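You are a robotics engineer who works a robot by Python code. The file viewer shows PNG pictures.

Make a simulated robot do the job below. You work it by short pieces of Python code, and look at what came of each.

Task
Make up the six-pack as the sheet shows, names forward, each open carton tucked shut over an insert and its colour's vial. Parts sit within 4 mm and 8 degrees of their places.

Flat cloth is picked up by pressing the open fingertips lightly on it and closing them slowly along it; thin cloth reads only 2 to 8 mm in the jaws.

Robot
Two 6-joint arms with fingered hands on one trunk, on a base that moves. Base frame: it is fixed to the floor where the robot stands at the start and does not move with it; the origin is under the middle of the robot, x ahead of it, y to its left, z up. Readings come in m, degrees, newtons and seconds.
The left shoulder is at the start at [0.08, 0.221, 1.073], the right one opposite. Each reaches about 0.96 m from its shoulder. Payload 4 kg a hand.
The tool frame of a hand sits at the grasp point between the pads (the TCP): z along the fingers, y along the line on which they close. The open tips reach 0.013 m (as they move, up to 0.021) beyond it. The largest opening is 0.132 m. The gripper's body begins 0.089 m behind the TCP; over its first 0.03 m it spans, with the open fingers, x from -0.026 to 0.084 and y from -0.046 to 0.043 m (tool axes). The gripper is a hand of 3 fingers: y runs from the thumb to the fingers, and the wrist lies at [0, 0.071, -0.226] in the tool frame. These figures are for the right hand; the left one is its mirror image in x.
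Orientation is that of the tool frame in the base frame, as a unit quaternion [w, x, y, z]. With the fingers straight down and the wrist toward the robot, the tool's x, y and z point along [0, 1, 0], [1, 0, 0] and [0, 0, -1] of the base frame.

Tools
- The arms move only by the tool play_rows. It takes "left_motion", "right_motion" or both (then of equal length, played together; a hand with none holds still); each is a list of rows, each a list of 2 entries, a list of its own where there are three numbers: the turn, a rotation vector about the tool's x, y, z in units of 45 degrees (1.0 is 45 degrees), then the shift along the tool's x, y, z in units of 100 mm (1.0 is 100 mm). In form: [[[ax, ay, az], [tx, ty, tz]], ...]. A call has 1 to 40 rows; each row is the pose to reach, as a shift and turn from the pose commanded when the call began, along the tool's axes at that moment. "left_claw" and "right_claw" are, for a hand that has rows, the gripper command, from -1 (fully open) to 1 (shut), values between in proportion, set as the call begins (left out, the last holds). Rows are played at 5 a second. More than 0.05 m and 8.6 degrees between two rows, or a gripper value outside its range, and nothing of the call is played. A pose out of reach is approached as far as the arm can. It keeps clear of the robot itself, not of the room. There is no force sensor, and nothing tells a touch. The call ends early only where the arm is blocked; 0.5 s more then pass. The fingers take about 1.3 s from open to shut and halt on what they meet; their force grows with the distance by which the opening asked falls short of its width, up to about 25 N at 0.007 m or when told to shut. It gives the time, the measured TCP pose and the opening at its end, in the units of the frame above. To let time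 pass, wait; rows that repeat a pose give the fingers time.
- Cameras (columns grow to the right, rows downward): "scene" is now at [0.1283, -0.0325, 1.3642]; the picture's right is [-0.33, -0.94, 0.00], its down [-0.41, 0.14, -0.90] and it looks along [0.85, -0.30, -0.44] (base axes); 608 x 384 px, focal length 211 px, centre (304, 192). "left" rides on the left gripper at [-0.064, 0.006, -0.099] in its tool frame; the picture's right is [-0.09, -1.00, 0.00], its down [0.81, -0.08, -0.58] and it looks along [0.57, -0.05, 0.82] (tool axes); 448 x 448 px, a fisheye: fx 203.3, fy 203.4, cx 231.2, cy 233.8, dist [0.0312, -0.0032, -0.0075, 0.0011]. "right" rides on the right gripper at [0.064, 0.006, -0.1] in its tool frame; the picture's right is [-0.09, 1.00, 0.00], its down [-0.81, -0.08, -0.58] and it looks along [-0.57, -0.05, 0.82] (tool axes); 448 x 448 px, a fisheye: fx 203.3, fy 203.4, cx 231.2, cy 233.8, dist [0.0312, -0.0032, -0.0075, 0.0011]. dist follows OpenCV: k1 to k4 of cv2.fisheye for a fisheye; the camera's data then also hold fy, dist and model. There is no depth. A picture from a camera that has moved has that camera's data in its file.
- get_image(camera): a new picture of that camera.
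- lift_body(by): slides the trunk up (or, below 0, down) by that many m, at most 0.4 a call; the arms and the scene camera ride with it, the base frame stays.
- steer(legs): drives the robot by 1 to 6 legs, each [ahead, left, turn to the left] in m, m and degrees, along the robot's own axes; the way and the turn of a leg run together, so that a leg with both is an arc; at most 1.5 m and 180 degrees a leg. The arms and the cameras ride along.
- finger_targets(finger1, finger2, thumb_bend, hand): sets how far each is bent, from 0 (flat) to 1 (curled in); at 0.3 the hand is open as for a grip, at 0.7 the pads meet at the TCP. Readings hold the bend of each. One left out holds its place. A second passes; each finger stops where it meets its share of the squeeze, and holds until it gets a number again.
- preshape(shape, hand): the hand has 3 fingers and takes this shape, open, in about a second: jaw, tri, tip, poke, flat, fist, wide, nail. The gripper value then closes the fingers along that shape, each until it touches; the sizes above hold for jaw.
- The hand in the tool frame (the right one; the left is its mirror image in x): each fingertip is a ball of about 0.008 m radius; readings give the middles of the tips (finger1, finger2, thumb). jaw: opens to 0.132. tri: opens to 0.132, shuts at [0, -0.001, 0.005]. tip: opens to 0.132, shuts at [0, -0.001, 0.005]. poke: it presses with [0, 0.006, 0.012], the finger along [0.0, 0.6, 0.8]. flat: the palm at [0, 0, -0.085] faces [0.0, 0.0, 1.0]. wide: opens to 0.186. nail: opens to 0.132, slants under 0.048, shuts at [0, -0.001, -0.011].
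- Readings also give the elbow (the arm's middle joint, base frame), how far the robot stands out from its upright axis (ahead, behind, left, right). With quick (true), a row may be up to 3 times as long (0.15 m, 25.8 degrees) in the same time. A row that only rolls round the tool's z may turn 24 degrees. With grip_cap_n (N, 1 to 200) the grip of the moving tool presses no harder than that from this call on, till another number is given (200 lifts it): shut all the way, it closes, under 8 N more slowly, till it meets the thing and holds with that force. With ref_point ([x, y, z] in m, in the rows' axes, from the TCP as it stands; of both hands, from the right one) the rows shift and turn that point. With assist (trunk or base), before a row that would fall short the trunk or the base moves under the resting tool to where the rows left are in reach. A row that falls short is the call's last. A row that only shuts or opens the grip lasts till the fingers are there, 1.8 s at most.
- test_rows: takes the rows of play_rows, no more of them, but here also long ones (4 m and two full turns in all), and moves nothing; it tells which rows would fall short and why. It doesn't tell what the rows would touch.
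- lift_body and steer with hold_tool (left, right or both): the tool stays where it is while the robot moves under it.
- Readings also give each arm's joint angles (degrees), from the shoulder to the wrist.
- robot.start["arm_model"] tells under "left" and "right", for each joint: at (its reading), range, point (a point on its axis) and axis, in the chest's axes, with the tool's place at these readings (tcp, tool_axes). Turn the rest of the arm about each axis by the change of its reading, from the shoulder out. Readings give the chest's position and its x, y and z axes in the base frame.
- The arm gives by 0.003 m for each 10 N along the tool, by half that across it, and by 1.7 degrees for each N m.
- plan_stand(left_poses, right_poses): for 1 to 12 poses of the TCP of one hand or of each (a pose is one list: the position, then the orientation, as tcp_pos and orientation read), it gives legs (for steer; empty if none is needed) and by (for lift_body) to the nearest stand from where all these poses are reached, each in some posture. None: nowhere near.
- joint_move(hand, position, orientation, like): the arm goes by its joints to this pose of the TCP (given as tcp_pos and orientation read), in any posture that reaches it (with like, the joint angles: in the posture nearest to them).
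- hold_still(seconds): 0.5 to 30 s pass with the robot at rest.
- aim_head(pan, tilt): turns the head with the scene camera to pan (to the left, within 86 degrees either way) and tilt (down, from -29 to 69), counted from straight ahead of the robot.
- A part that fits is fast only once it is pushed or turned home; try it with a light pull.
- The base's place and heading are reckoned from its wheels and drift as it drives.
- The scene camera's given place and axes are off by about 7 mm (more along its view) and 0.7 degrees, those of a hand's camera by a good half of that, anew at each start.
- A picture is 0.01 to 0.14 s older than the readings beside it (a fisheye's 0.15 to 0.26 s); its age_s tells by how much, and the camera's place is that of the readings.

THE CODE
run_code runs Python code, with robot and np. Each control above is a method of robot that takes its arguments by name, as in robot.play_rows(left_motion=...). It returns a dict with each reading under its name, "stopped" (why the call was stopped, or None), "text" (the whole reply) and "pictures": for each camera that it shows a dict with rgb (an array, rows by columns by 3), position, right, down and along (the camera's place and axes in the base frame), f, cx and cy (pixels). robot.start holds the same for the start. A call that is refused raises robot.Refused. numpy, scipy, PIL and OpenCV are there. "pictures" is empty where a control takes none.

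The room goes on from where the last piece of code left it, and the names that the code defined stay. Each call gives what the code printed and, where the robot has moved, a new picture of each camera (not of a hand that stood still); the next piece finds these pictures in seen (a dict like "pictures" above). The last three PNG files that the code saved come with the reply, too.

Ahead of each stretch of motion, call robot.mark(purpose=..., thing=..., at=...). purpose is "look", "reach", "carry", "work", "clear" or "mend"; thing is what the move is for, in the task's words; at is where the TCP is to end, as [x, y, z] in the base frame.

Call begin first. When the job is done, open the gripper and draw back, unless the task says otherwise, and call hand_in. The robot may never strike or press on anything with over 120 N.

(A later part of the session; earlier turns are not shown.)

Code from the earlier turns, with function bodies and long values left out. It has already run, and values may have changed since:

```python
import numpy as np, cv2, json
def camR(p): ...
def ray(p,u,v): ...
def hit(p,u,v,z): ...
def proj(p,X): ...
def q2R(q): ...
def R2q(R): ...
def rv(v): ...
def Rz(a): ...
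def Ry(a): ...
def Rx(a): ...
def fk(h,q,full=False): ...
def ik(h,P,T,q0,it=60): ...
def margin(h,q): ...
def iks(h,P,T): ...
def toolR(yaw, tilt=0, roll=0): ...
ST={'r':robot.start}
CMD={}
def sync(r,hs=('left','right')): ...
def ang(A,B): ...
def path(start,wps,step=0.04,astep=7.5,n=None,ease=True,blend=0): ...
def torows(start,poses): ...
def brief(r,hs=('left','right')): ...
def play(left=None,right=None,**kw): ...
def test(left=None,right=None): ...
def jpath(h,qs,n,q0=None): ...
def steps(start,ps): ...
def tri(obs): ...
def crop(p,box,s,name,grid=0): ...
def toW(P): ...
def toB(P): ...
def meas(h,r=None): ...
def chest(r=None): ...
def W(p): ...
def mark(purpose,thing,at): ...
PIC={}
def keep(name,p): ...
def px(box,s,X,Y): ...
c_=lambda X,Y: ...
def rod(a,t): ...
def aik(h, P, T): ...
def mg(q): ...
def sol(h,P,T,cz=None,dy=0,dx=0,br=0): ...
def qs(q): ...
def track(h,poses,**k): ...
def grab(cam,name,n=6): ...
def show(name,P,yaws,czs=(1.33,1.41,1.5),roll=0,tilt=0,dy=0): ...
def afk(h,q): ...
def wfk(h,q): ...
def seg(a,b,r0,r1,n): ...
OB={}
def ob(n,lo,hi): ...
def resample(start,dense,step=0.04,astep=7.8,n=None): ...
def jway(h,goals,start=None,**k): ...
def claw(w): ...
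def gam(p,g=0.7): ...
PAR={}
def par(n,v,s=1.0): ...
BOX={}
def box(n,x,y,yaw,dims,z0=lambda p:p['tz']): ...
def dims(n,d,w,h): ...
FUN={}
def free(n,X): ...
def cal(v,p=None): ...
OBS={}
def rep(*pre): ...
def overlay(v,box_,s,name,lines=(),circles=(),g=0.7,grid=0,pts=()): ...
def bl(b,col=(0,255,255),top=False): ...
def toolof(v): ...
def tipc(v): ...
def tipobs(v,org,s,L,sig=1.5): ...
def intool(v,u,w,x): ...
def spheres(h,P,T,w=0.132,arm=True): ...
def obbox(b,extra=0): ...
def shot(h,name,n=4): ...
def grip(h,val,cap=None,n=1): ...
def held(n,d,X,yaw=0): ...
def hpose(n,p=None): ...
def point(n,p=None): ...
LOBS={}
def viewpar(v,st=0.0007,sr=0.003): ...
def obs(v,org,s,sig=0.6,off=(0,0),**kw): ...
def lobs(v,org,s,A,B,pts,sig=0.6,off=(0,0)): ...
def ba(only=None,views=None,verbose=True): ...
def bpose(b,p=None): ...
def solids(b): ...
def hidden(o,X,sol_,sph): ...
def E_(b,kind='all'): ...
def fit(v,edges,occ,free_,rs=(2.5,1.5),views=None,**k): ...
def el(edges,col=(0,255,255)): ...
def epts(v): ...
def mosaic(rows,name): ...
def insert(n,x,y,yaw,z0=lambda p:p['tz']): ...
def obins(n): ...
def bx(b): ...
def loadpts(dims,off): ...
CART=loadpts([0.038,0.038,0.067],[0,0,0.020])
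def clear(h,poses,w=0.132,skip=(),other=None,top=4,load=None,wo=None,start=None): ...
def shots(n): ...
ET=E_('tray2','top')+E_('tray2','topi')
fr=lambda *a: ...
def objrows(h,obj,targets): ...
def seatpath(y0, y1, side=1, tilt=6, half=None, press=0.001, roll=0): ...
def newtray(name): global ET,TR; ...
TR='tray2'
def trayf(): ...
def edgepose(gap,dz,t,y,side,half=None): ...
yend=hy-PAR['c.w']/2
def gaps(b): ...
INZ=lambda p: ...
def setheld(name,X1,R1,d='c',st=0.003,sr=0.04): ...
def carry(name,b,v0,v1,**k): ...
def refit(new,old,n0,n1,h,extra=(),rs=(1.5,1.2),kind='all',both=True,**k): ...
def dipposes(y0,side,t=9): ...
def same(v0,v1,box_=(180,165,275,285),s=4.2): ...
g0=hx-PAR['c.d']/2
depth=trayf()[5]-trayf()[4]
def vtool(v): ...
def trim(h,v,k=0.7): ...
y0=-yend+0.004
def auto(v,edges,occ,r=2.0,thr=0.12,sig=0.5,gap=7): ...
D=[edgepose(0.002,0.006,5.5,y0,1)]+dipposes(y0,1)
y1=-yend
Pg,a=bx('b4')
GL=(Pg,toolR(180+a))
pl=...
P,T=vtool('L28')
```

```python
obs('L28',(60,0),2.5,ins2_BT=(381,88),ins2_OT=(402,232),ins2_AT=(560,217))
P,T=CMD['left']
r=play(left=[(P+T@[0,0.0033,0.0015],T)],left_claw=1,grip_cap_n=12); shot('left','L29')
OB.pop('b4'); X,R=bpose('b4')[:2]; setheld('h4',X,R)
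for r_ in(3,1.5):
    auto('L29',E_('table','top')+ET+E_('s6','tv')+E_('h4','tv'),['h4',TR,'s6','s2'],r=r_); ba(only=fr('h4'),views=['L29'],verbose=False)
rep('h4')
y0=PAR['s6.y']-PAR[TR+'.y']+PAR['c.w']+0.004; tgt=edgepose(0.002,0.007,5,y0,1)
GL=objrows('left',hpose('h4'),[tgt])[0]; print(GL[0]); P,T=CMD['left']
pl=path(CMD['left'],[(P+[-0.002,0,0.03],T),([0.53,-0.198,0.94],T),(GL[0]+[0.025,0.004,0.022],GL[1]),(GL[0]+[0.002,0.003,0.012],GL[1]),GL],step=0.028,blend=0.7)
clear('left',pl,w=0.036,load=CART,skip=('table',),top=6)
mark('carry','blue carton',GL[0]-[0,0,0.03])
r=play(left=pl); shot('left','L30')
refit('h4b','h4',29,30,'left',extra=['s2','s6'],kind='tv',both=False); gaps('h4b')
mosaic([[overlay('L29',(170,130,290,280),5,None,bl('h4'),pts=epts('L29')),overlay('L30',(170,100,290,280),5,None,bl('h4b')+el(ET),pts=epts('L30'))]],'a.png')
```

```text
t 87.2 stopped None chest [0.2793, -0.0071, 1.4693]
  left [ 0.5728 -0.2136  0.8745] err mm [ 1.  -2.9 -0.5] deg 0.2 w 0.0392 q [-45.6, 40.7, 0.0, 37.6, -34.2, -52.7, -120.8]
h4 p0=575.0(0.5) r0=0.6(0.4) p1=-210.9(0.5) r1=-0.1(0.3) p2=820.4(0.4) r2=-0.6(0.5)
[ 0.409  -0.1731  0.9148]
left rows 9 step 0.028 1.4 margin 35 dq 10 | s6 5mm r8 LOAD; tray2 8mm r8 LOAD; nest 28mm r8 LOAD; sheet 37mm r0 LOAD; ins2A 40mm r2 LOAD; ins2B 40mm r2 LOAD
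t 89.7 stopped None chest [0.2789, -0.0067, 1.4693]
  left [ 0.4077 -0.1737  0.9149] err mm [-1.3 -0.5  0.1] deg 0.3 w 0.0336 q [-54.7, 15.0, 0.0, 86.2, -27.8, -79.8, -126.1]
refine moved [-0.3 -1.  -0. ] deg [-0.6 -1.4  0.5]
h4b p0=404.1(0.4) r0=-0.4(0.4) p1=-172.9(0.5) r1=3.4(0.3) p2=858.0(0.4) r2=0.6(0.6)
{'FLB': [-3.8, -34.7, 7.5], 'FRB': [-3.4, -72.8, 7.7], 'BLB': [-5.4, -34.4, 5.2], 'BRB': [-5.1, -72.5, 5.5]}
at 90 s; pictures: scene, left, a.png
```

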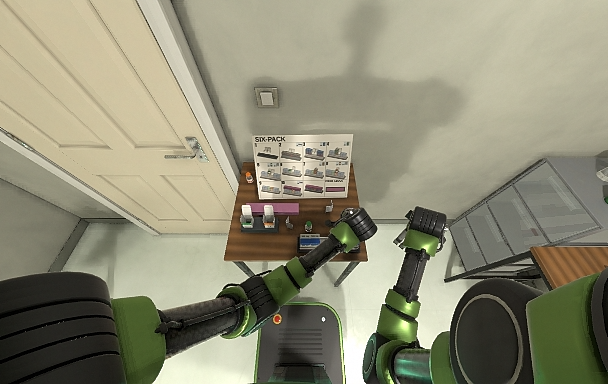

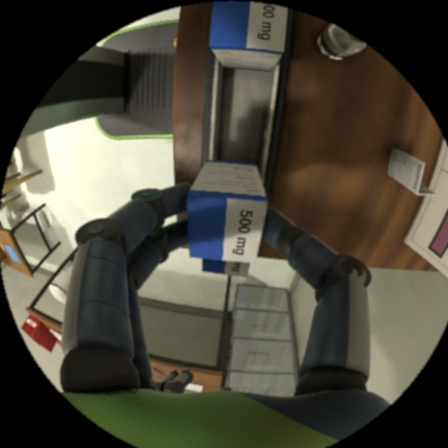

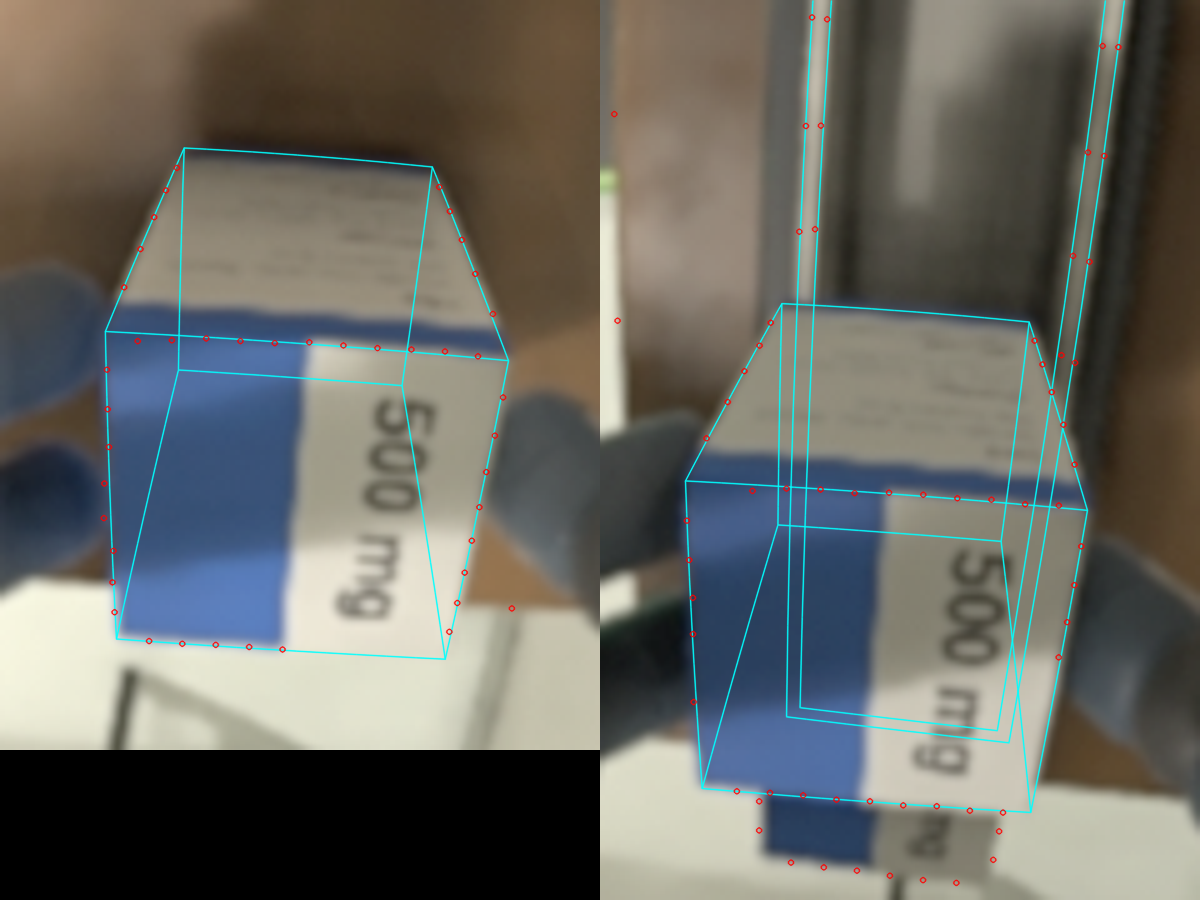

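```python
D=[edgepose(0.0025,0.004,6.5,y0,1)]+dipposes(y0,1); pl=objrows('left',hpose('h4b'),D); clear('left',pl,w=0.036,skip=('table',))
r=play(left=pl); shot('left','L31')
refit('h4c','h4b',30,31,'left',extra=['s2','s6'],kind='tv',both=False); gaps('h4c')
mosaic([[same('L30','L31',(185,160,275,275),4.5)]],'a.png')
```

```text
left rows 8 step 0.006 3.1 margin 35 dq 3 | s6 6mm r7 f; tray2 38mm r7 th; nest 56mm r7 th; OTHER 62mm r7 palm/fore
t 92.0 stopped None chest [0.2788, -0.0066, 1.4693]
  left [ 0.4138 -0.1764  0.9038] err mm [ 0.8 -1.9  0.8] deg 0.3 w 0.0336 q [-54.8, 15.2, 0.0, 84.1, -28.8, -77.4, -125.4]
refine moved [ 0.1 -0.4 -0.2] deg [-0.4 -0.2 -0.6]
h4c p0=409.6(0.4) r0=-0.7(0.4) p1=-175.5(0.5) r1=2.0(0.3) p2=847.8(0.4) r2=-0.3(0.5)
{'FLB': [2.0, -36.9, -3.3], 'FRB': [1.8, -75.1, -2.8], 'BLB': [0.4, -37.2, -4.6], 'BRB': [0.1, -75.4, -4.1]}
at 92 s; pictures: scene, left, a.png
```

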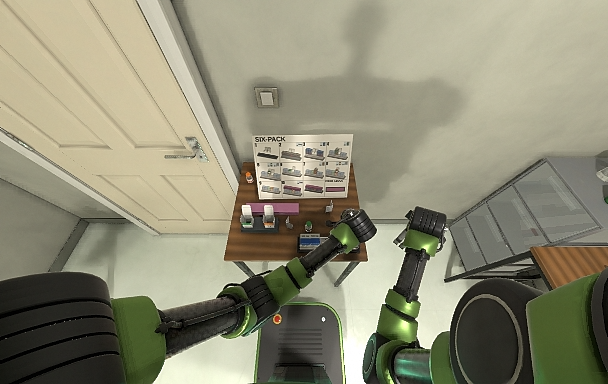

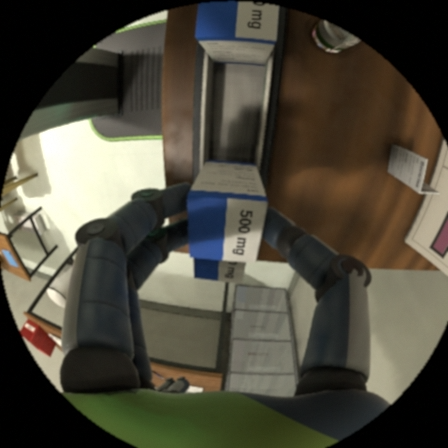

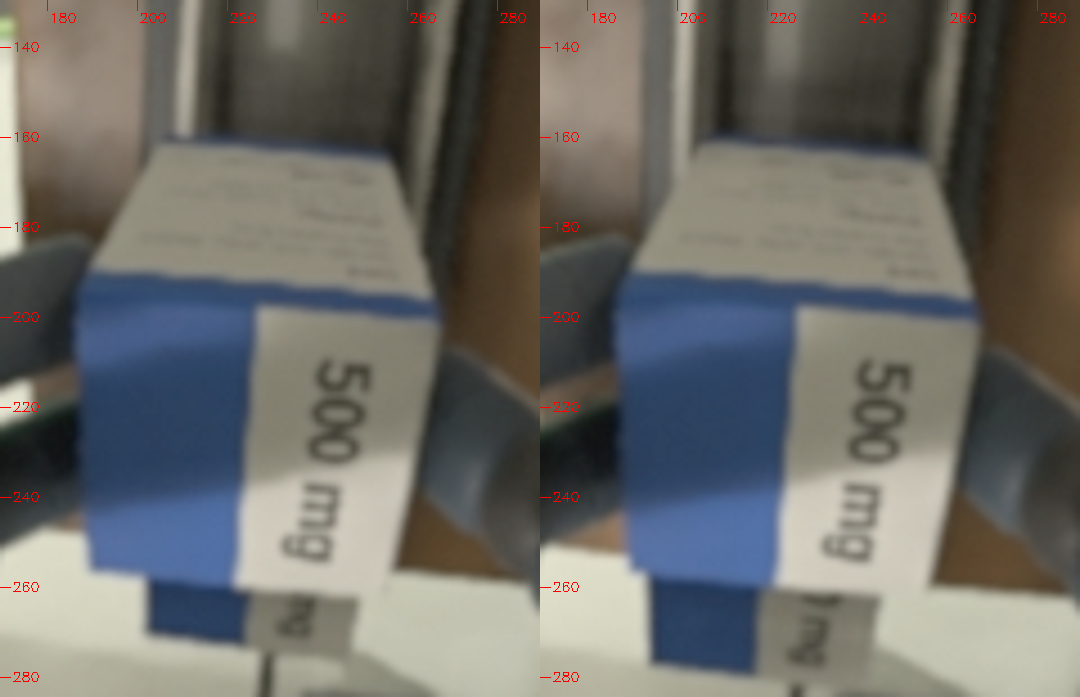

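```python
y1=-yend+PAR['c.w']-0.0005
pl=objrows('left',hpose('h4c'),[edgepose(g0,-0.010,0.6,y0-0.002,1),edgepose(g0,-0.018,0,y0-0.003,1),edgepose(g0,depth+0.0015,0,y1+0.0008,1),edgepose(g0,depth+0.0005,0,y1,1),edgepose(g0,depth-0.0003,0,y1,1)])
r=play(left=pl)
mark('clear','blue carton',CMD['left'][0])
r=play(left=[CMD['left']]*2,left_claw=claw(0.06)); shot('left','L32')
par('s5.x',0.4084,0.002);par('s5.y',-0.1193+y1,0.002);par('s5.a',0.002,0.03); BOX['s5']=('c',INZ)
for r_ in(3,1.5):
    auto('L32',E_('s5','tv')+E_('s6','tv')+E_('s2','tv')+ET+E_('table','top'),[TR,'s6','s2','s5'],r=r_); ba(only=fr('s5'),views=['L32'],verbose=False)
rep('s5','L32'); obbox('s5')
for roll in(0,-10,-20,-30):
    T=toolR(180,0,roll); print(roll,'green',qs(sol('left',[0.4927,0.232,0.88],T)),qs(sol('left',[0.4927,0.232,0.96],T)),'orange',qs(sol('left',[0.4927,0.13,0.88],T)),qs(sol('left',[0.4927,0.13,0.96],T)),'slot3',qs(sol('left',[0.408,-0.1,0.88],T)))
mosaic([[overlay('L32',(150,0,330,300),3,None,bl('s5')+el(ET)+bl('s2')),crop(gam(PIC['L20']),(285,45,448,185),6,None,10)]],'a.png')
crop(gam(PIC['L12']),(215,290,325,400),8,'b.png',10)
```

```text
t 93.1 stopped None chest [0.2788, -0.0065, 1.4693]
  left [ 0.4113 -0.1803  0.8832] err mm [ 1.4 -1.1  0.3] deg 0.2 w 0.0328 q [-56.4, 15.3, 0.0, 80.4, -32.1, -74.7, -121.5]
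t 94.5 stopped None chest [0.2788, -0.0062, 1.4685]
  left [ 0.4089 -0.1797  0.8828] err mm [-0.9 -0.5 -0.1] deg 0.2 w 0.0596 q [-56.4, 15.3, 0.0, 80.3, -32.1, -74.6, -121.5]
s5 x=408.9(0.1) y=-179.1(0.2) a=0.3(0.4)
L32 t0=0.2(0.2) r0=-0.1(0.1) t1=0.1(0.3) r1=0.3(0.1) t2=-0.2(0.1) r2=-0.1(0.1)
0 green [2, -6, 105, 2, -59, 177] m-5 [2, -4, 116, 2, -72, 178] m-6 orange [-14, -4, 103, -11, -60, -164] m8 [-14, -3, 114, -10, -73, -166] m6 slot3 [-51, 4, 93, -32, -73, -126] m42
-10 green [-4, -6, 104, -12, -59, -177] m-5 [-4, -4, 116, -11, -72, -180] m-8 orange [-20, -3, 100, -23, -63, -159] m13 [-20, -1, 112, -21, -76, -165] m7 slot3 [-54, 9, 87, -38, -79, -128] m36
-20 green [-10, -5, 101, -26, -60, -171] m1 [-10, -4, 113, -23, -72, -177] m-5 orange [-26, 0, 96, -34, -67, -156] m16 [-26, 1, 108, -32, -78, -164] m8 slot3 [-57, 14, 78, -43, -84, -129] m31
-30 green [-16, -4, 97, -38, -62, -166] m6 [-16, -3, 110, -35, -73, -175] m-3 orange [-30, 2, 91, -44, -71, -154] m18 [-30, 3, 103, -42, -81, -163] m9 slot3 [-59, 20, 68, -49, -88, -130] m27
at 95 s; pictures: scene, left, a.png, b.png
```

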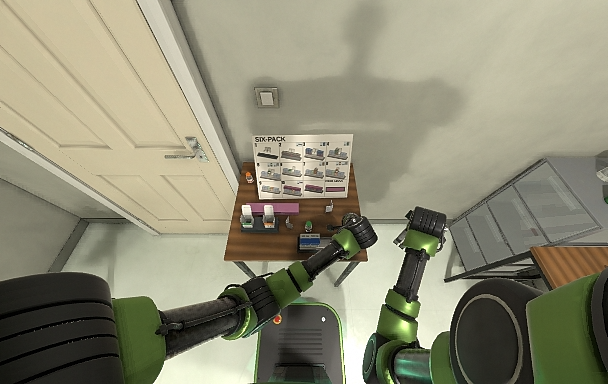

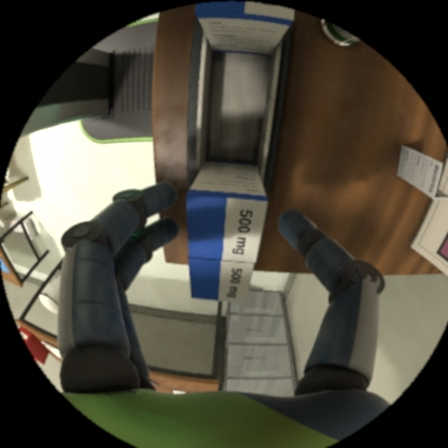

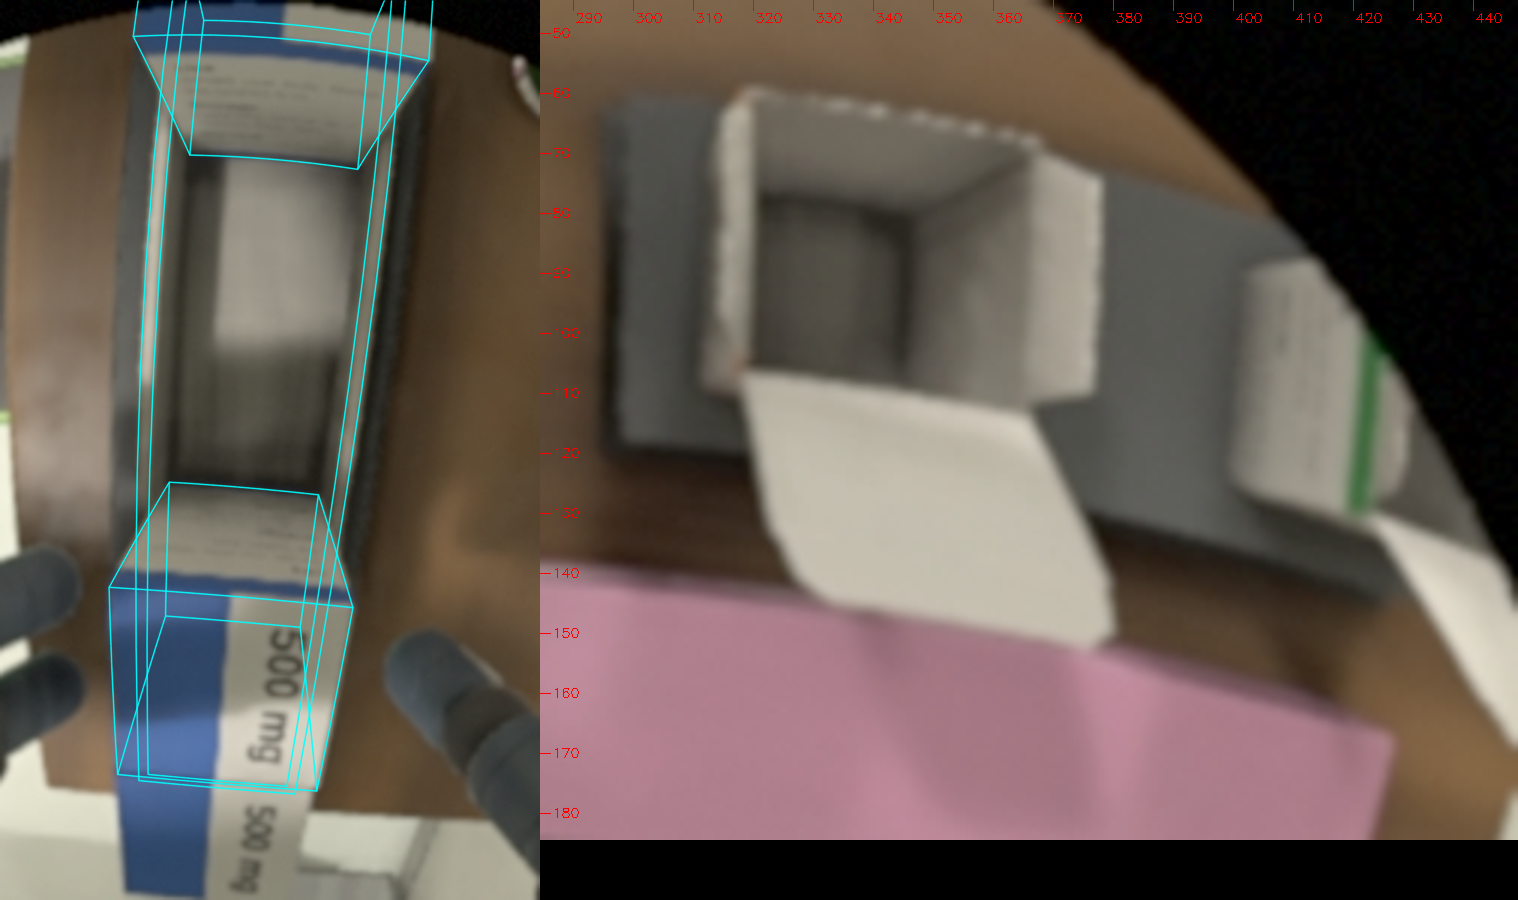

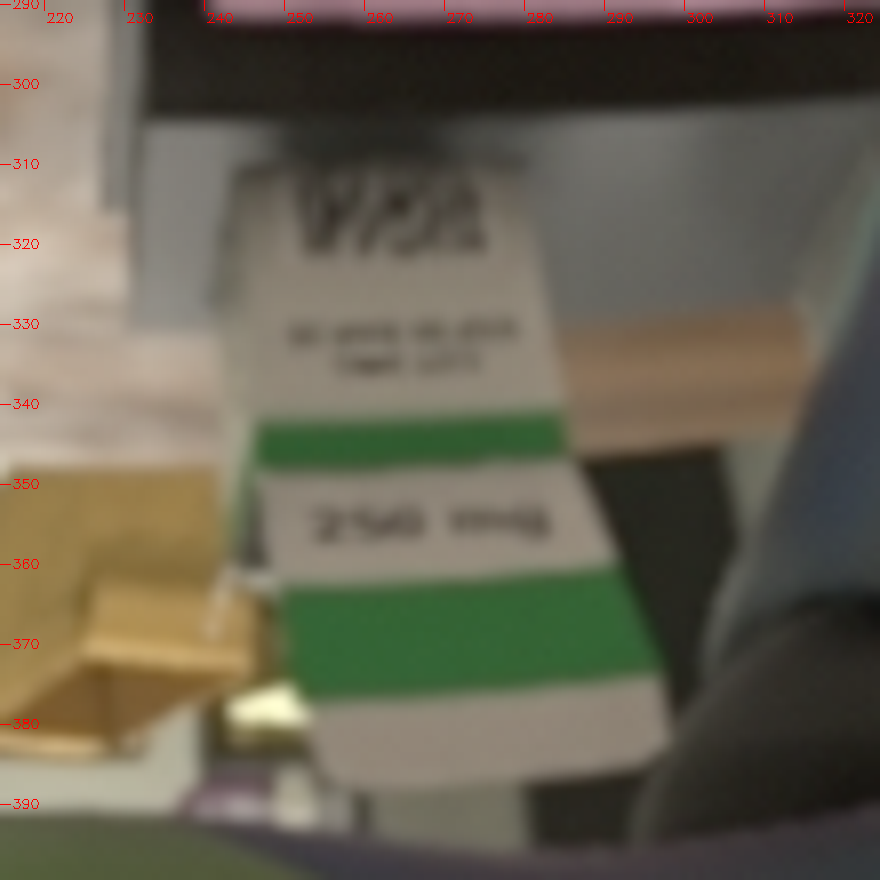

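```python
par('o.ll',0.037,0.002); par('o.tl',0.013,0.005); par('o.fl',0.013,0.005); par('o.fi',0.006,0.004); par('o.ti',0.004,0.002)
def flaps(n,b,phi=108,tau=10,al=110,ar=110):
    for k,v in(('aphi',phi),('atau',tau),('aL',al),('aR',ar)): PAR.pop(f'{n}.{k}',None); par(f'{n}.{k}',np.radians(v),0.6)
    def mk(c):
        def f(p):
            X,R,D,_=bpose(b,p); s=1 if 'L' in c else -1
            if c[:3] in('lid','tuk','hin'):
                ph=p[n+'.aphi']; l=np.array([D[0]/2-0.0005,s*(D[1]/2-0.0008),D[2]])
                if c[:3]!='hin': l=l+p['o.ll']*np.array([-np.cos(ph),0,np.sin(ph)])
                if c[:3]=='tuk': ph=ph-p[n+'.atau']; l=l+p['o.tl']*np.array([-np.cos(ph),0,np.sin(ph)])-[0,s*p['o.ti'],0]
            else:
                a=p[n+'.a'+c[1]]; l=np.array([D[0]/2-0.002 if c[2]=='B' else -D[0]/2+p['o.fi'],s*(D[1]/2-0.0005),D[2]])+p['o.fl']*np.array([0,-s*np.cos(a),np.sin(a)])
            return X+R@l
        return f
    for c in('hinL','hinR','lidL','lidR','tukL','tukR','fLB','fLF','fRB','fRF'): FUN[f'{n}.{c}']=mk(c)
    FL[n]=b
FL={}
def fl(n,col=(255,0,255)):
    b=FL[n]; E=[('hinL','lidL'),('hinR','lidR'),('lidL','lidR'),('lidL','tukL'),('lidR','tukR'),('tukL','tukR'),('fLB','fLF'),('fRB','fRF')]
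    return [(point(n+'.'+a),point(n+'.'+c),col) for a,c in E]+[(point(f'{n}.f{s}{e}'),point(f'{b}.{e}{s}T'),col) for s in 'LR' for e in 'FB']
flaps('of','orange'); flaps('gf','green')
obs('R5',(20,130),5.5,of_lidR=(157,345),of_lidL=(245,550),of_tukR=(107,405),of_fLB=(427,485),of_fLF=(550,468),of_fRB=(338,222))
obs('R4',(0,220),5.5,of_tukL=(137,503),of_tukR=(205,519),of_fLB=(232,650),of_fLF=(232,770),of_fRB=(358,680),of_fRF=(358,810))
obs('L20',(285,45),6,0.8,off=(540,0),orange_FRT=(748,92),orange_FLT=(1040,140),orange_BRT=(743,370),orange_BLT=(1032,412),of_lidR=(768,525),of_lidL=(1112,590),of_tukR=(815,600),of_tukL=(1095,648),of_fLF=(1100,180),of_fLB=(1095,392),of_fRF=(722,112),green_BRT=(1372,517))
obs('L12',(215,290),8,0.7,green_BLT=(256,472),green_BRT=(577,458),gf_lidL=(300,703),gf_lidR=(667,675),gf_tukL=(340,792),gf_tukR=(650,768))
obs('L5',(190,90),4.5,1.0,green_BLT=(475,877),green_FLT=(405,975),gf_lidL=(565,848))
obs('R4',(0,220),5.5,1.0,green_BRT=(160,590)); obs('R8',(140,280),5,1.0,off=(765,0),green_FRT=(1100,570)); obs('R5',(20,130),5.5,1.0,green_FLT=(770,806))
ba(only=fr('o','of','gf','green','orange','hz'),views=['R4','R5','L20','L12','L5','R8','R9','R10']); rep('o','of','gf','green','orange','hz')
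mosaic([[overlay('R5',(20,140,190,300),4.2,None,bl('orange',top=True)+fl('of')+bl('green',top=True)),overlay('R4',(0,295,110,390),6.5,None,bl('orange',top=True)+fl('of')+fl('gf'))],[overlay('L20',(295,50,448,185),4.6,None,bl('orange',top=True)+fl('of')+fl('gf')),overlay('R11',(150,310,230,395),7,None,bl('orange',top=True)+fl('of')+fl('gf'))]],'a.png')
```

```text
R4 rms 0.75 {'lid.FLT': [-1.5, -0.3], 'lid.BRB': [-0.3, -2.2], 'b1.FRB': [1.4, 0.6], 'of.fLB': [-0.4, -2.1], 'of.fRF': [0.9, 2.6]}
R5 rms 0.91 {'table.FLT': [0.1, 1.6], 'orange.BLT': [1.4, 0.5], 'orange.BRT': [1.4, -0.9], 'tipR51': [-0.9, -1.5], 'tipR52': [-1.7, 1.8], 'tray.FRBi': [1.8, -1.5], 'nbFL': [-1.2, -1.0], 'of.lidL': [1.1, 0.9], 'of.fLF': [1.5, -0.2], 'of.fRB': [-3.4, 2.1]}
L5 rms 1.05 {'b1.FLT': [2.5, -0.3], 'lid.FLT': [0.0, 2.4], 'tray.BLT': [0.8, -1.5], 'tipL52': [0.8, 1.2], 'gf.lidL': [-4.8, -0.5]}
R8 rms 0.55 {'b3.BRT': [-1.9, 0.2], 'orange.FRT': [0.8, 1.2]}
R9 rms 0.53 {'trayI.BLBi': [-1.7, -0.0], 'trayI.BLT-trayI.BRT#4': [-1.4, 0.0]}
R10 rms 0.48 {'nbFL': [1.5, -1.5]}
L12 rms 0.43 {'b1.BRT': [1.8, 1.2], 'table.FLT': [0.0, 2.3], 'table.FLT-table.FRT#79': [-1.7, 0.0]}
L20 rms 0.70 {'orange.FRT': [-1.7, 0.3], 'orange.FLT': [-1.4, 0.1], 'orange.BLT': [-1.3, 1.0], 'of.lidR': [1.3, 1.0], 'of.lidL': [-1.8, -1.0], 'of.fLF': [-1.7, 1.7], 'of.fLB': [-2.1, 3.0], 'of.fRF': [-0.1, 2.5], 'green.BRT': [-3.0, 0.3], 'tray3.BRTi-tray3.BLTi#7': [1.9, 0.0], 'h3b.BRB-h3b.BLB#22': [1.6, 0.0], 'h3b.BRB-h3b.BLB#23': [1.5, 0.0], 'h3b.BRB-h3b.BLB#24': [1.4, 0.0], 'h3b.BLT-h3b.BLB#25': [1.8, 0.0], 'lid.FLB-lid.FRB#76': [-1.5, 0.0], 'lid.FLB-lid.FRB#77': [-1.4, 0.0], 'lid.FLB-lid.FRB#78': [-1.7, 0.0], 'lid.FLB-lid.FRB#79': [-1.4, 0.0], 'b4.BLB-b4.FLB#92': [-1.5, 0.0], 'b4.BLT-b4.BLB#98': [-1.6, 0.0], 'table.BRT-table.BLT#104':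 [-1.4, 0.0], 'table.BRT-table.BLT#106': [1.4, 0.0]}
o ll=38.3(0.5) tl=10.2(0.5) fl=10.5(0.5) fi=7.4(0.5) ti=3.5(0.2)
of aphi=118.6(0.9) atau=-4.8(4.5) aL=117.9(3.4) aR=110.8(2.4)
gf aphi=120.2(1.0) atau=22.5(8.5) aL=110.0(34.4) aR=110.0(34.4)
green x=492.9(0.5) y=221.9(0.5) a=-0.5(0.9)
orange x=491.5(0.2) y=130.6(0.2) a=0.4(0.3)
hz =4.8(0.3)
at 95 s; pictures: a.png
```

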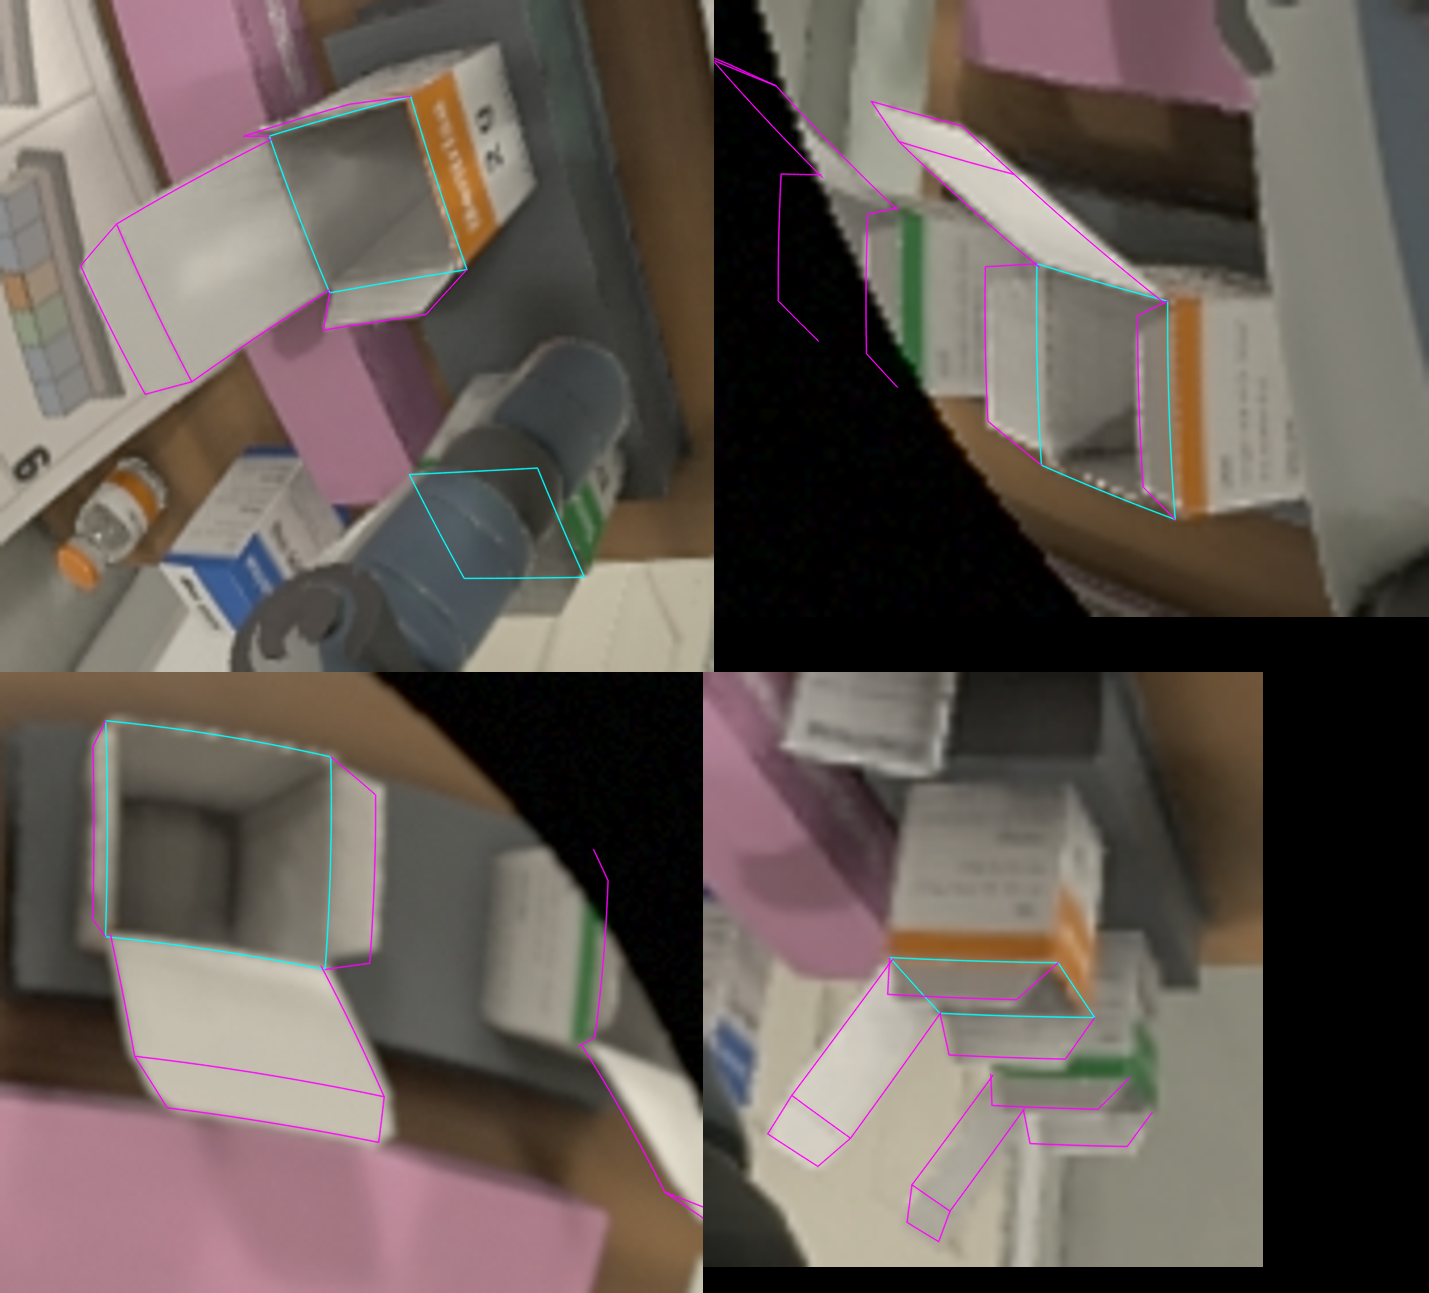

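```python
def obflaps(n):
    b=FL[n]; X,R,D,_=bpose(b); obbox(b) if b in BOX else None
    def plate(name,a,c,half):
        m=(a+c)/2; z=(c-a); L=np.linalg.norm(z); z=z/L; y=half/np.linalg.norm(half); OB[name]=(m,np.array([np.cross(y,z),y,z]).T,np.array([0.0005,np.linalg.norm(half),L/2]))
    mid=lambda c:(point(f'{n}.{c}L')+point(f'{n}.{c}R'))/2
    plate(b+'lid',mid('hin'),mid('lid'),R@[0,0.018,0]); plate(b+'tuk',mid('lid'),mid('tuk'),R@[0,0.018,0])
    for s,sg in(('L',1),('R',-1)):
        a=X+R@[0,sg*D[1]/2,D[2]]; al=PAR[f'{n}.a{s}']; plate(b+'f'+s,a,a+R@(PAR['o.fl']*np.array([0,-sg*np.cos(al),np.sin(al)])),R@[0.018,0,0])
PAR['gf.atau']=0.05;PAR['of.atau']=0.05;PAR['o.fl']=0.0115;PAR['gf.aL']=PAR['gf.aR']=np.radians(115)
obflaps('of');obflaps('gf'); ob('holder',[0.455,0.085,0.82],[0.53,0.268,0.846]); obins('ins1');obins('ins2')
trim('left','L32',0.6)
Xg=bpose('green')[0]; ztop=Xg[2]+PAR['c.h']; print(ztop)
for roll in(-25,-30):
  for yaw in(180,182):
    T=toolR(yaw,0,roll); Pg=np.array([Xg[0]-0.001,Xg[1],ztop-0.016])-T[:,2]*0.0045
    print(roll,yaw,qs(sol('left',Pg,T)),qs(sol('left',Pg+[0,0,0.025],T)),qs(sol('left',Pg-0.07*T[:,2],T)))
T=toolR(181,0,-28); Pg=np.array([Xg[0]-0.001,Xg[1],ztop-0.016])-T[:,2]*0.0045; GL=(Pg,T)
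P0,T0=CMD['left']
pl=path(CMD['left'],[(P0+[0,0,0.04],T0),([0.43,-0.10,0.95],toolR(181,0,-6)),([0.488,0.08,0.965],toolR(183,0,-22)),(Pg+[0,-0.045,0.065],toolR(183,0,-28)),(Pg+[0,-0.012,0.022],T),GL],step=0.034,blend=0.7)
clear('left',pl[:3],w=0.075,skip=('table',),top=4); clear('left',pl[3:],w=0.112,skip=('table',),top=8,start=pl[2]); track('left',pl[-7:])
```

```text
trim left [ 0.3 -0.9 -0.3] [-0.21 -0.25  0.36]
0.8912555519216222
-25 180 [-15, -4, 99, -33, -62, -167] m5 [-15, -4, 103, -32, -65, -169] m3 [-20, -2, 108, -33, -73, -169] m3
-25 182 [-15, -4, 99, -34, -63, -165] m7 [-15, -4, 103, -33, -66, -167] m5 [-20, -2, 107, -34, -74, -167] m5
-30 180 [-18, -4, 97, -39, -63, -165] m7 [-18, -4, 101, -38, -66, -167] m5 [-23, -1, 105, -39, -74, -167] m5
-30 182 [-18, -3, 96, -40, -64, -163] m9 [-18, -3, 100, -39, -68, -166] m6 [-23, 0, 104, -40, -75, -165] m7
left rows 3 step 0.032 2.3 margin 32 dq 5 | s5 18mm r0 f; s6 18mm r0 f; tray2 43mm r0 th; OTHER 49mm r0 palm/fore
left rows 13 step 0.033 2.8 margin 7 dq 6 | greentuk 1mm r12 th; greenlid 5mm r12 th; orangetuk 17mm r8 th; lid 20mm r12 th; orangelid 26mm r8 th; holder 28mm r12 f; greenfR 30mm r12 th; green 33mm r12 th
[0.486 0.079 0.963] [-34, 5, 103, -38, -84, -156] m16
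[0.489 0.111 0.958] [-30, 3, 104, -38, -82, -159] m13
[0.491 0.143 0.951] [-27, 2, 104, -39, -80, -162] m10
[0.492 0.173 0.94 ] [-24, 0, 104, -39, -76, -164] m8
[0.492 0.195 0.918] [-21, -2, 102, -38, -71, -165] m7
[0.492 0.214 0.891] [-18, -3, 99, -37, -65, -165] m7
[0.492 0.22  0.879] [-17, -4, 97, -37, -63, -164] m8
at 95 s; pictures: none, as the robot has not moved
```

```python
mark('reach','insert',[0.584,-0.141,0.87])
r=robot.preshape(shape='tip',hand='right'); ST['r']=r; print(r['right_fingertips'],r['right_bend'],r['right_width'],r['time'])
ba(only=fr('ins','ins2','ins1'),verbose=False); rep('ins','ins1','ins2')
```

```text
[[0.012, 0.0728, 0.0046], [-0.0124, 0.0725, 0.0067], [0.0, -0.0736, 0.004]] [0.31, 0.31, 0.31] 0.1309 95.4
ins l1=29.8(0.3) l2=29.7(0.3) h=51.9(0.4) g=1567.5(14.6)
ins1 x=487.6(0.4) y=61.8(0.3) a=251.0(0.8)
ins2 x=569.7(0.3) y=-144.0(0.3) a=11.7(0.7)
at 95 s; pictures: scene, right
```

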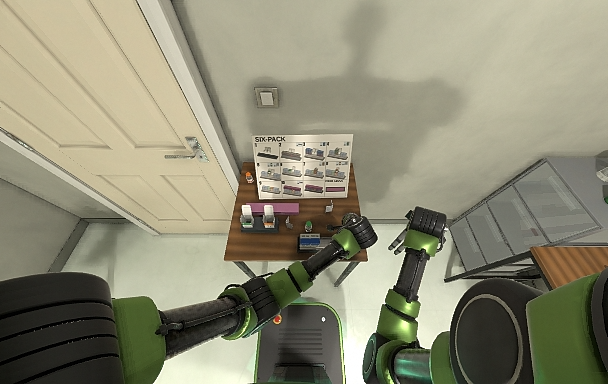

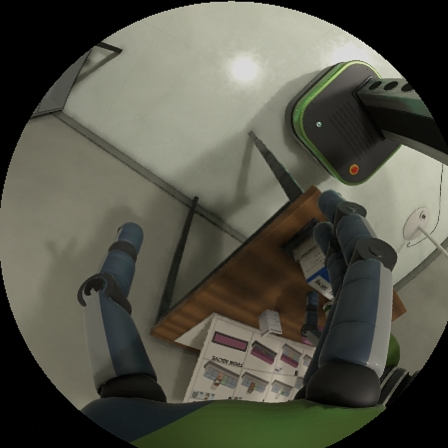

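```python
for roll in(-20,-10,0,10,20):
    print(roll,toolR(90,0,roll)[:,2],'pick1',qs(sol('right',[0.483,0.048,0.87],toolR(161,0,roll))),'drop',qs(sol('right',[0.41,-0.082,0.92],toolR(90,0,roll))),qs(sol('right',[0.41,-0.082,0.965],toolR(90,0,roll))))
mark('reach','green carton',GL[0])
r=play(left=pl[:-2],left_claw=claw(0.102)); shot('left','L33')
for r_ in(4,2):
    auto('L33',E_('green','tv')+E_('orange','tv')+E_('lid')+E_('table','top'),['green','orange','lid'],r=r_); ba(only=fr(),views=['L33'],verbose=False)
rep('L33')
overlay('L33',(60,40,400,400),3.5,'a.png',bl('green')+fl('gf')+bl('orange',top=True)+fl('of')+bl('lid'),tipc('L33'),grid=20)
```

```text
-20 [ 0.342  -0.     -0.9397] pick1 [-35, 0, 94, -26, -58, -112] m53 drop [-40, -8, 111, -45, -112, -57] m3 [-40, -6, 117, -48, -117, -63] m-2
-10 [ 0.1736 -0.     -0.9848] pick1 [-38, 5, 90, -31, -67, -114] m48 drop [-36, -3, 107, -42, -117, -66] m-2 [-36, -1, 114, -45, -122, -72] m-7
0 [ 0.  0. -1.] pick1 [-41, 10, 84, -35, -75, -117] m40 drop [-33, 2, 103, -40, -122, -74] m-7 [-33, 3, 109, -43, -128, -80] m-13
10 [-0.1736  0.     -0.9848] pick1 [-43, 16, 76, -40, -81, -119] m34 drop [-30, 7, 96, -38, -127, -80] m-12 [-30, 8, 102, -42, -132, -87] m-17
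20 [-0.342   0.     -0.9397] pick1 [-45, 22, 65, -44, -86, -120] m29 drop [-27, 12, 88, -36, -130, -86] m-15 [-27, 13, 94, -40, -136, -92] m-21
t 99.0 stopped None chest [0.2795, -0.0055, 1.4685]
  left [0.4914 0.1936 0.9203] err mm [-0.5 -1.4  2.5] deg 0.4 w 0.1036 q [-21.4, -2.0, 0.0, 103.1, -37.9, -72.0, -164.8]
L33 t0=0.8(0.2) r0=0.3(0.1) t1=-0.4(0.3) r1=-0.1(0.1) t2=-0.3(0.2) r2=0.2(0.1)
at 99 s; pictures: scene, left, a.png
```

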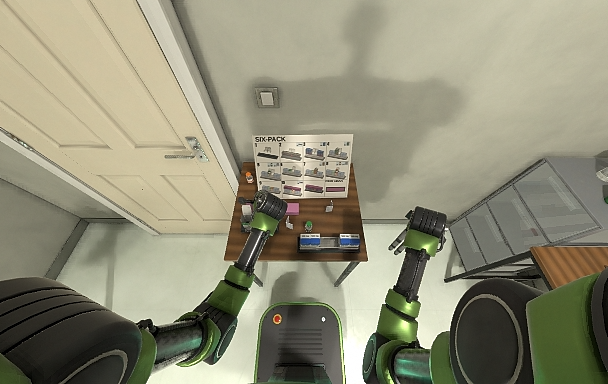

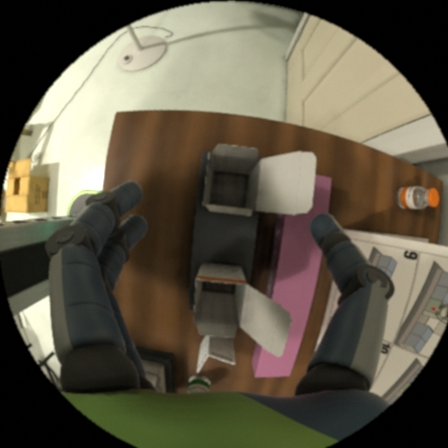

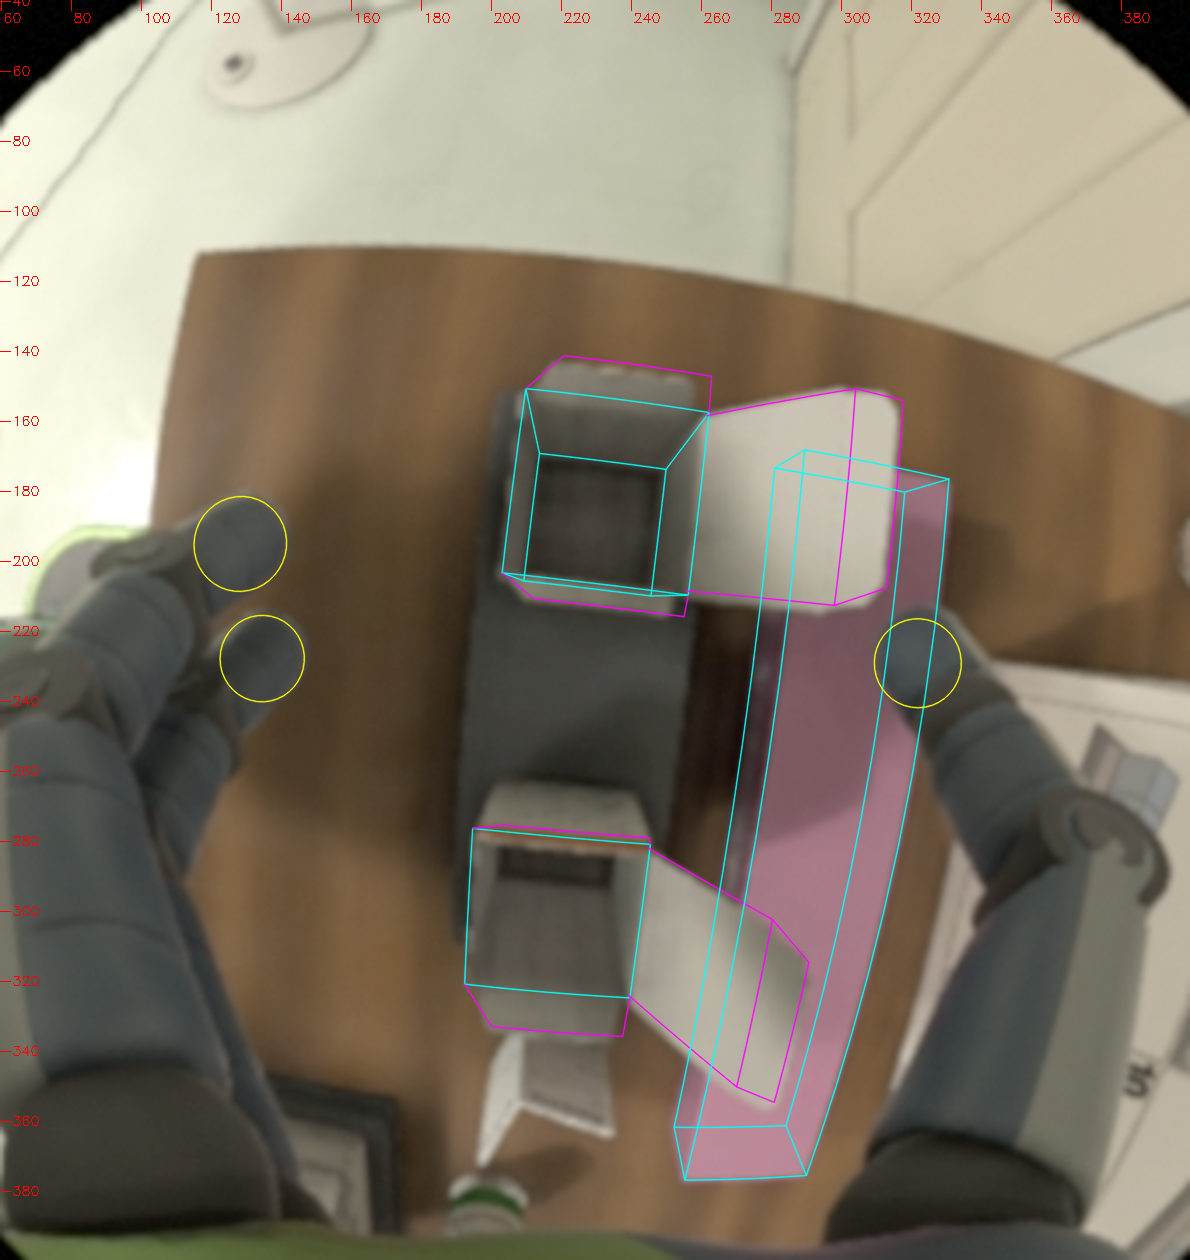

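```python
mosaic([[crop(gam(PIC['L33'],0.55),(195,135,325,225),8,None,10)],[crop(gam(PIC['L33'],0.55),(180,255,310,380),6,None,10)]],'a.png')
```

```text
at 99 s; pictures: a.png
```

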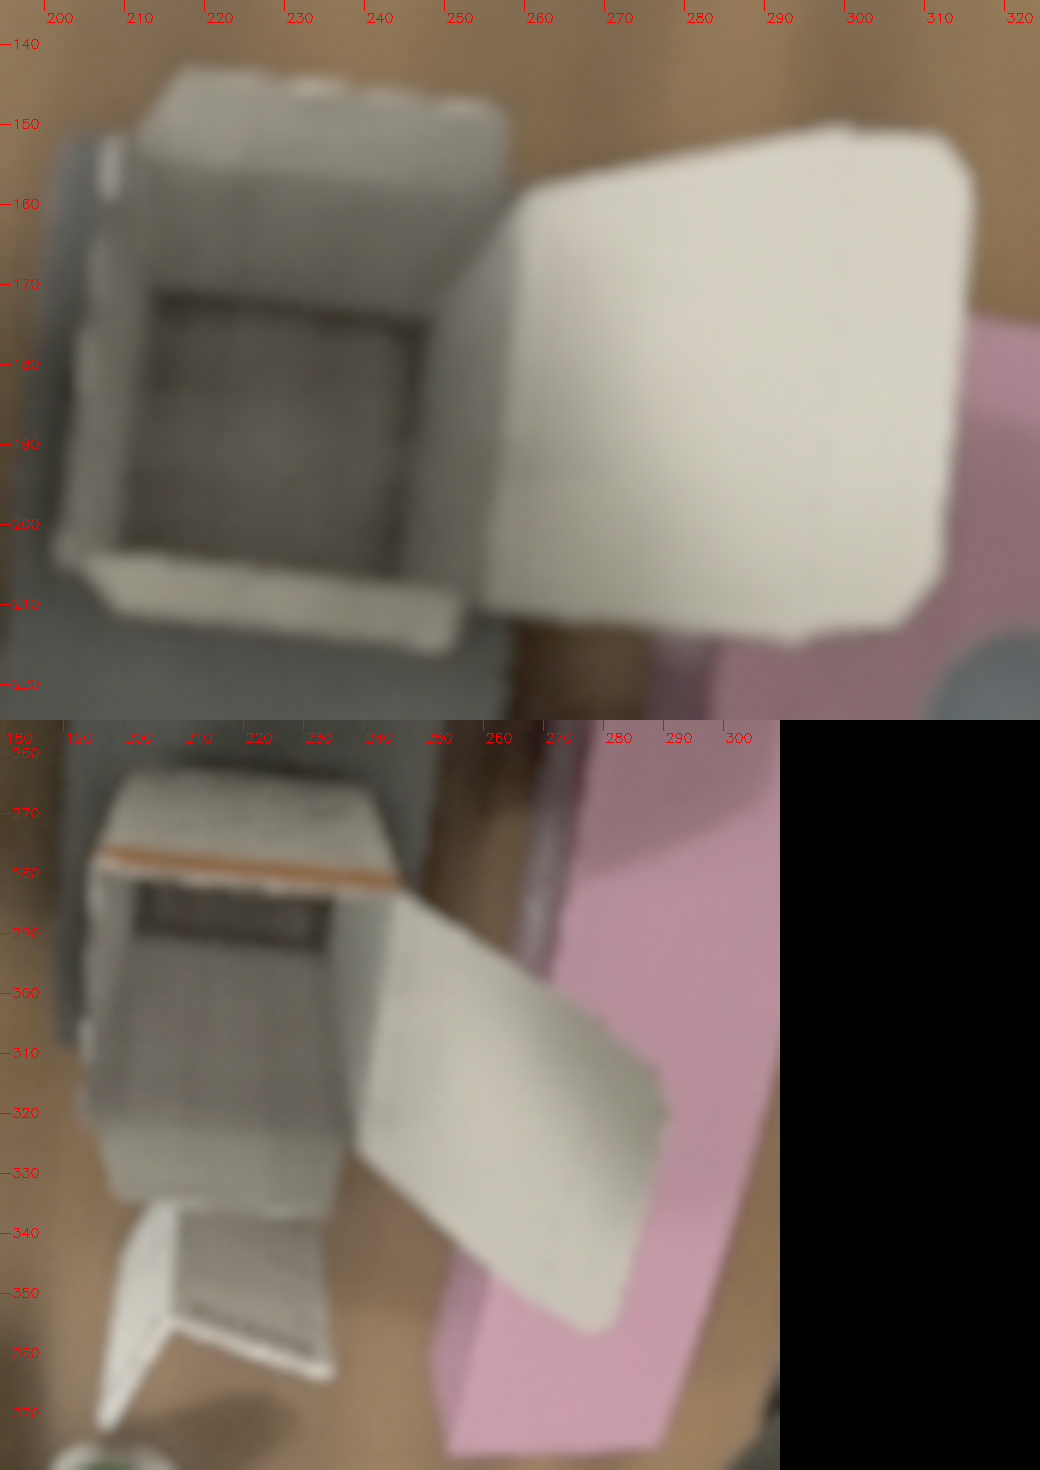

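```python
par('c.t',0.0012,0.0005)
LOBS['L33']=[l for l in LOBS['L33'] if not l[0].startswith(('green','orange'))]
obs('L33',(195,135),8,0.6,green_FLT=(103,136),green_FRT=(55,562),green_BLT=(530,188),green_BRT=(483,611),green_FLBi=(150,287),green_BLBi=(435,320),gf_lidL=(848,130),gf_lidR=(800,641),gf_fLF=(185,68),gf_fRF=(118,610))
obs('L33',(180,255),6,0.6,off=(0,720),orange_FLT=(92,865),orange_BLT=(402,892),orange_FRT=(80,1118),orange_BRT=(358,1152),of_fRF=(118,1198),ins1_OT=(175,1320),ins1_BT=(333,1375),ins1_AT=(104,1428))
lobs('L33',(195,135),8,'gf.tukL','gf.tukR',[(973,220),(945,540)]); lobs('L33',(180,255),6,'of.tukL','of.tukR',[(665,1130),(622,1290)],off=(0,720))
for v,n in(('L5','gf.lidL'),('L20','green.BRT'),('R5','of.fRB'),('L20','of.fLB')): OBS[v].pop(n,None)
ba(only=lambda n:n.split('.')[0] in('o','of','gf','green','orange','hz','ins1') or n=='c.t',views=['R4','R5','L20','L12','L5','R8','R9','R10','L33','R11'],verbose=False); rep('o','of','gf','green','orange','hz','c','ins1','L33')
trim('left','L33',0.8); obflaps('gf'); obflaps('of')
Xg=bpose('green')[0]; ztop=Xg[2]+PAR['c.h']
T=toolR(180.5,0,-28); Pg=np.array([Xg[0]-0.0003,Xg[1],ztop-0.016])-T[:,2]*0.0045; GL=(Pg,T)
pl=path(CMD['left'],[GL],step=0.02); clear('left',pl,w=0.085,skip=('table',),top=5)
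r=play(left=pl,left_claw=claw(0.09))
r=grip('left',1,8); shot('left','L34')
overlay('L34',(140,90,340,330),5,'a.png',bl('green')+fl('gf'),tipc('L34'),grid=20)
```

```text
o ll=37.5(0.3) tl=11.4(0.3) fl=11.4(0.4) fi=6.7(0.2) ti=3.6(0.2)
of aphi=118.3(0.9) atau=-0.9(3.7) aL=114.7(3.1) aR=109.3(2.3)
gf aphi=118.7(0.6) atau=0.9(2.9) aL=111.8(3.4) aR=110.2(2.5)
green x=491.7(0.2) y=221.6(0.2) a=-0.0(0.3)
orange x=491.8(0.2) y=130.3(0.2) a=0.3(0.2)
hz =4.8(0.2)
c d=37.8(0.1) w=38.2(0.1) h=66.9(0.3) t=0.8(0.3)
ins1 x=487.7(0.3) y=61.6(0.3) a=250.6(0.7)
L33 t0=0.7(0.3) r0=0.1(0.1) t1=-1.8(0.4) r1=-0.1(0.1) t2=0.1(0.3) r2=0.0(0.1)
trim left [-0.9 -0.9  2.3] [0.09 0.09 0.01]
left rows 4 step 0.016 0.4 margin 7 dq 3 | greentuk 2mm r3 th; greenlid 6mm r3 th; holder 19mm r3 f; lid 20mm r3 th; green 23mm r2 th
t 100.2 stopped None chest [0.2796, -0.0052, 1.4685]
  left [0.4931 0.2202 0.8788] err mm [ 1.7  0.8 -0.5] deg 0.4 w 0.0901 q [-17.3, -3.5, 0.0, 97.6, -37.3, -63.4, -164.7]
t 103.2 stopped None chest [0.2796, -0.0052, 1.4685]
  left [0.4931 0.2201 0.879 ] err mm [ 1.7  0.7 -0.3] deg 0.4 w 0.0342 q [-17.3, -3.5, 0.0, 97.6, -37.3, -63.4, -164.6]
  tips [[-0.0122, 0.0251, 0.0052], [0.012, 0.0244, 0.0051], [0.0005, -0.0246, 0.0036]] [0.6, 0.6, 0.6]
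at 103 s; pictures: scene, left, a.png
```

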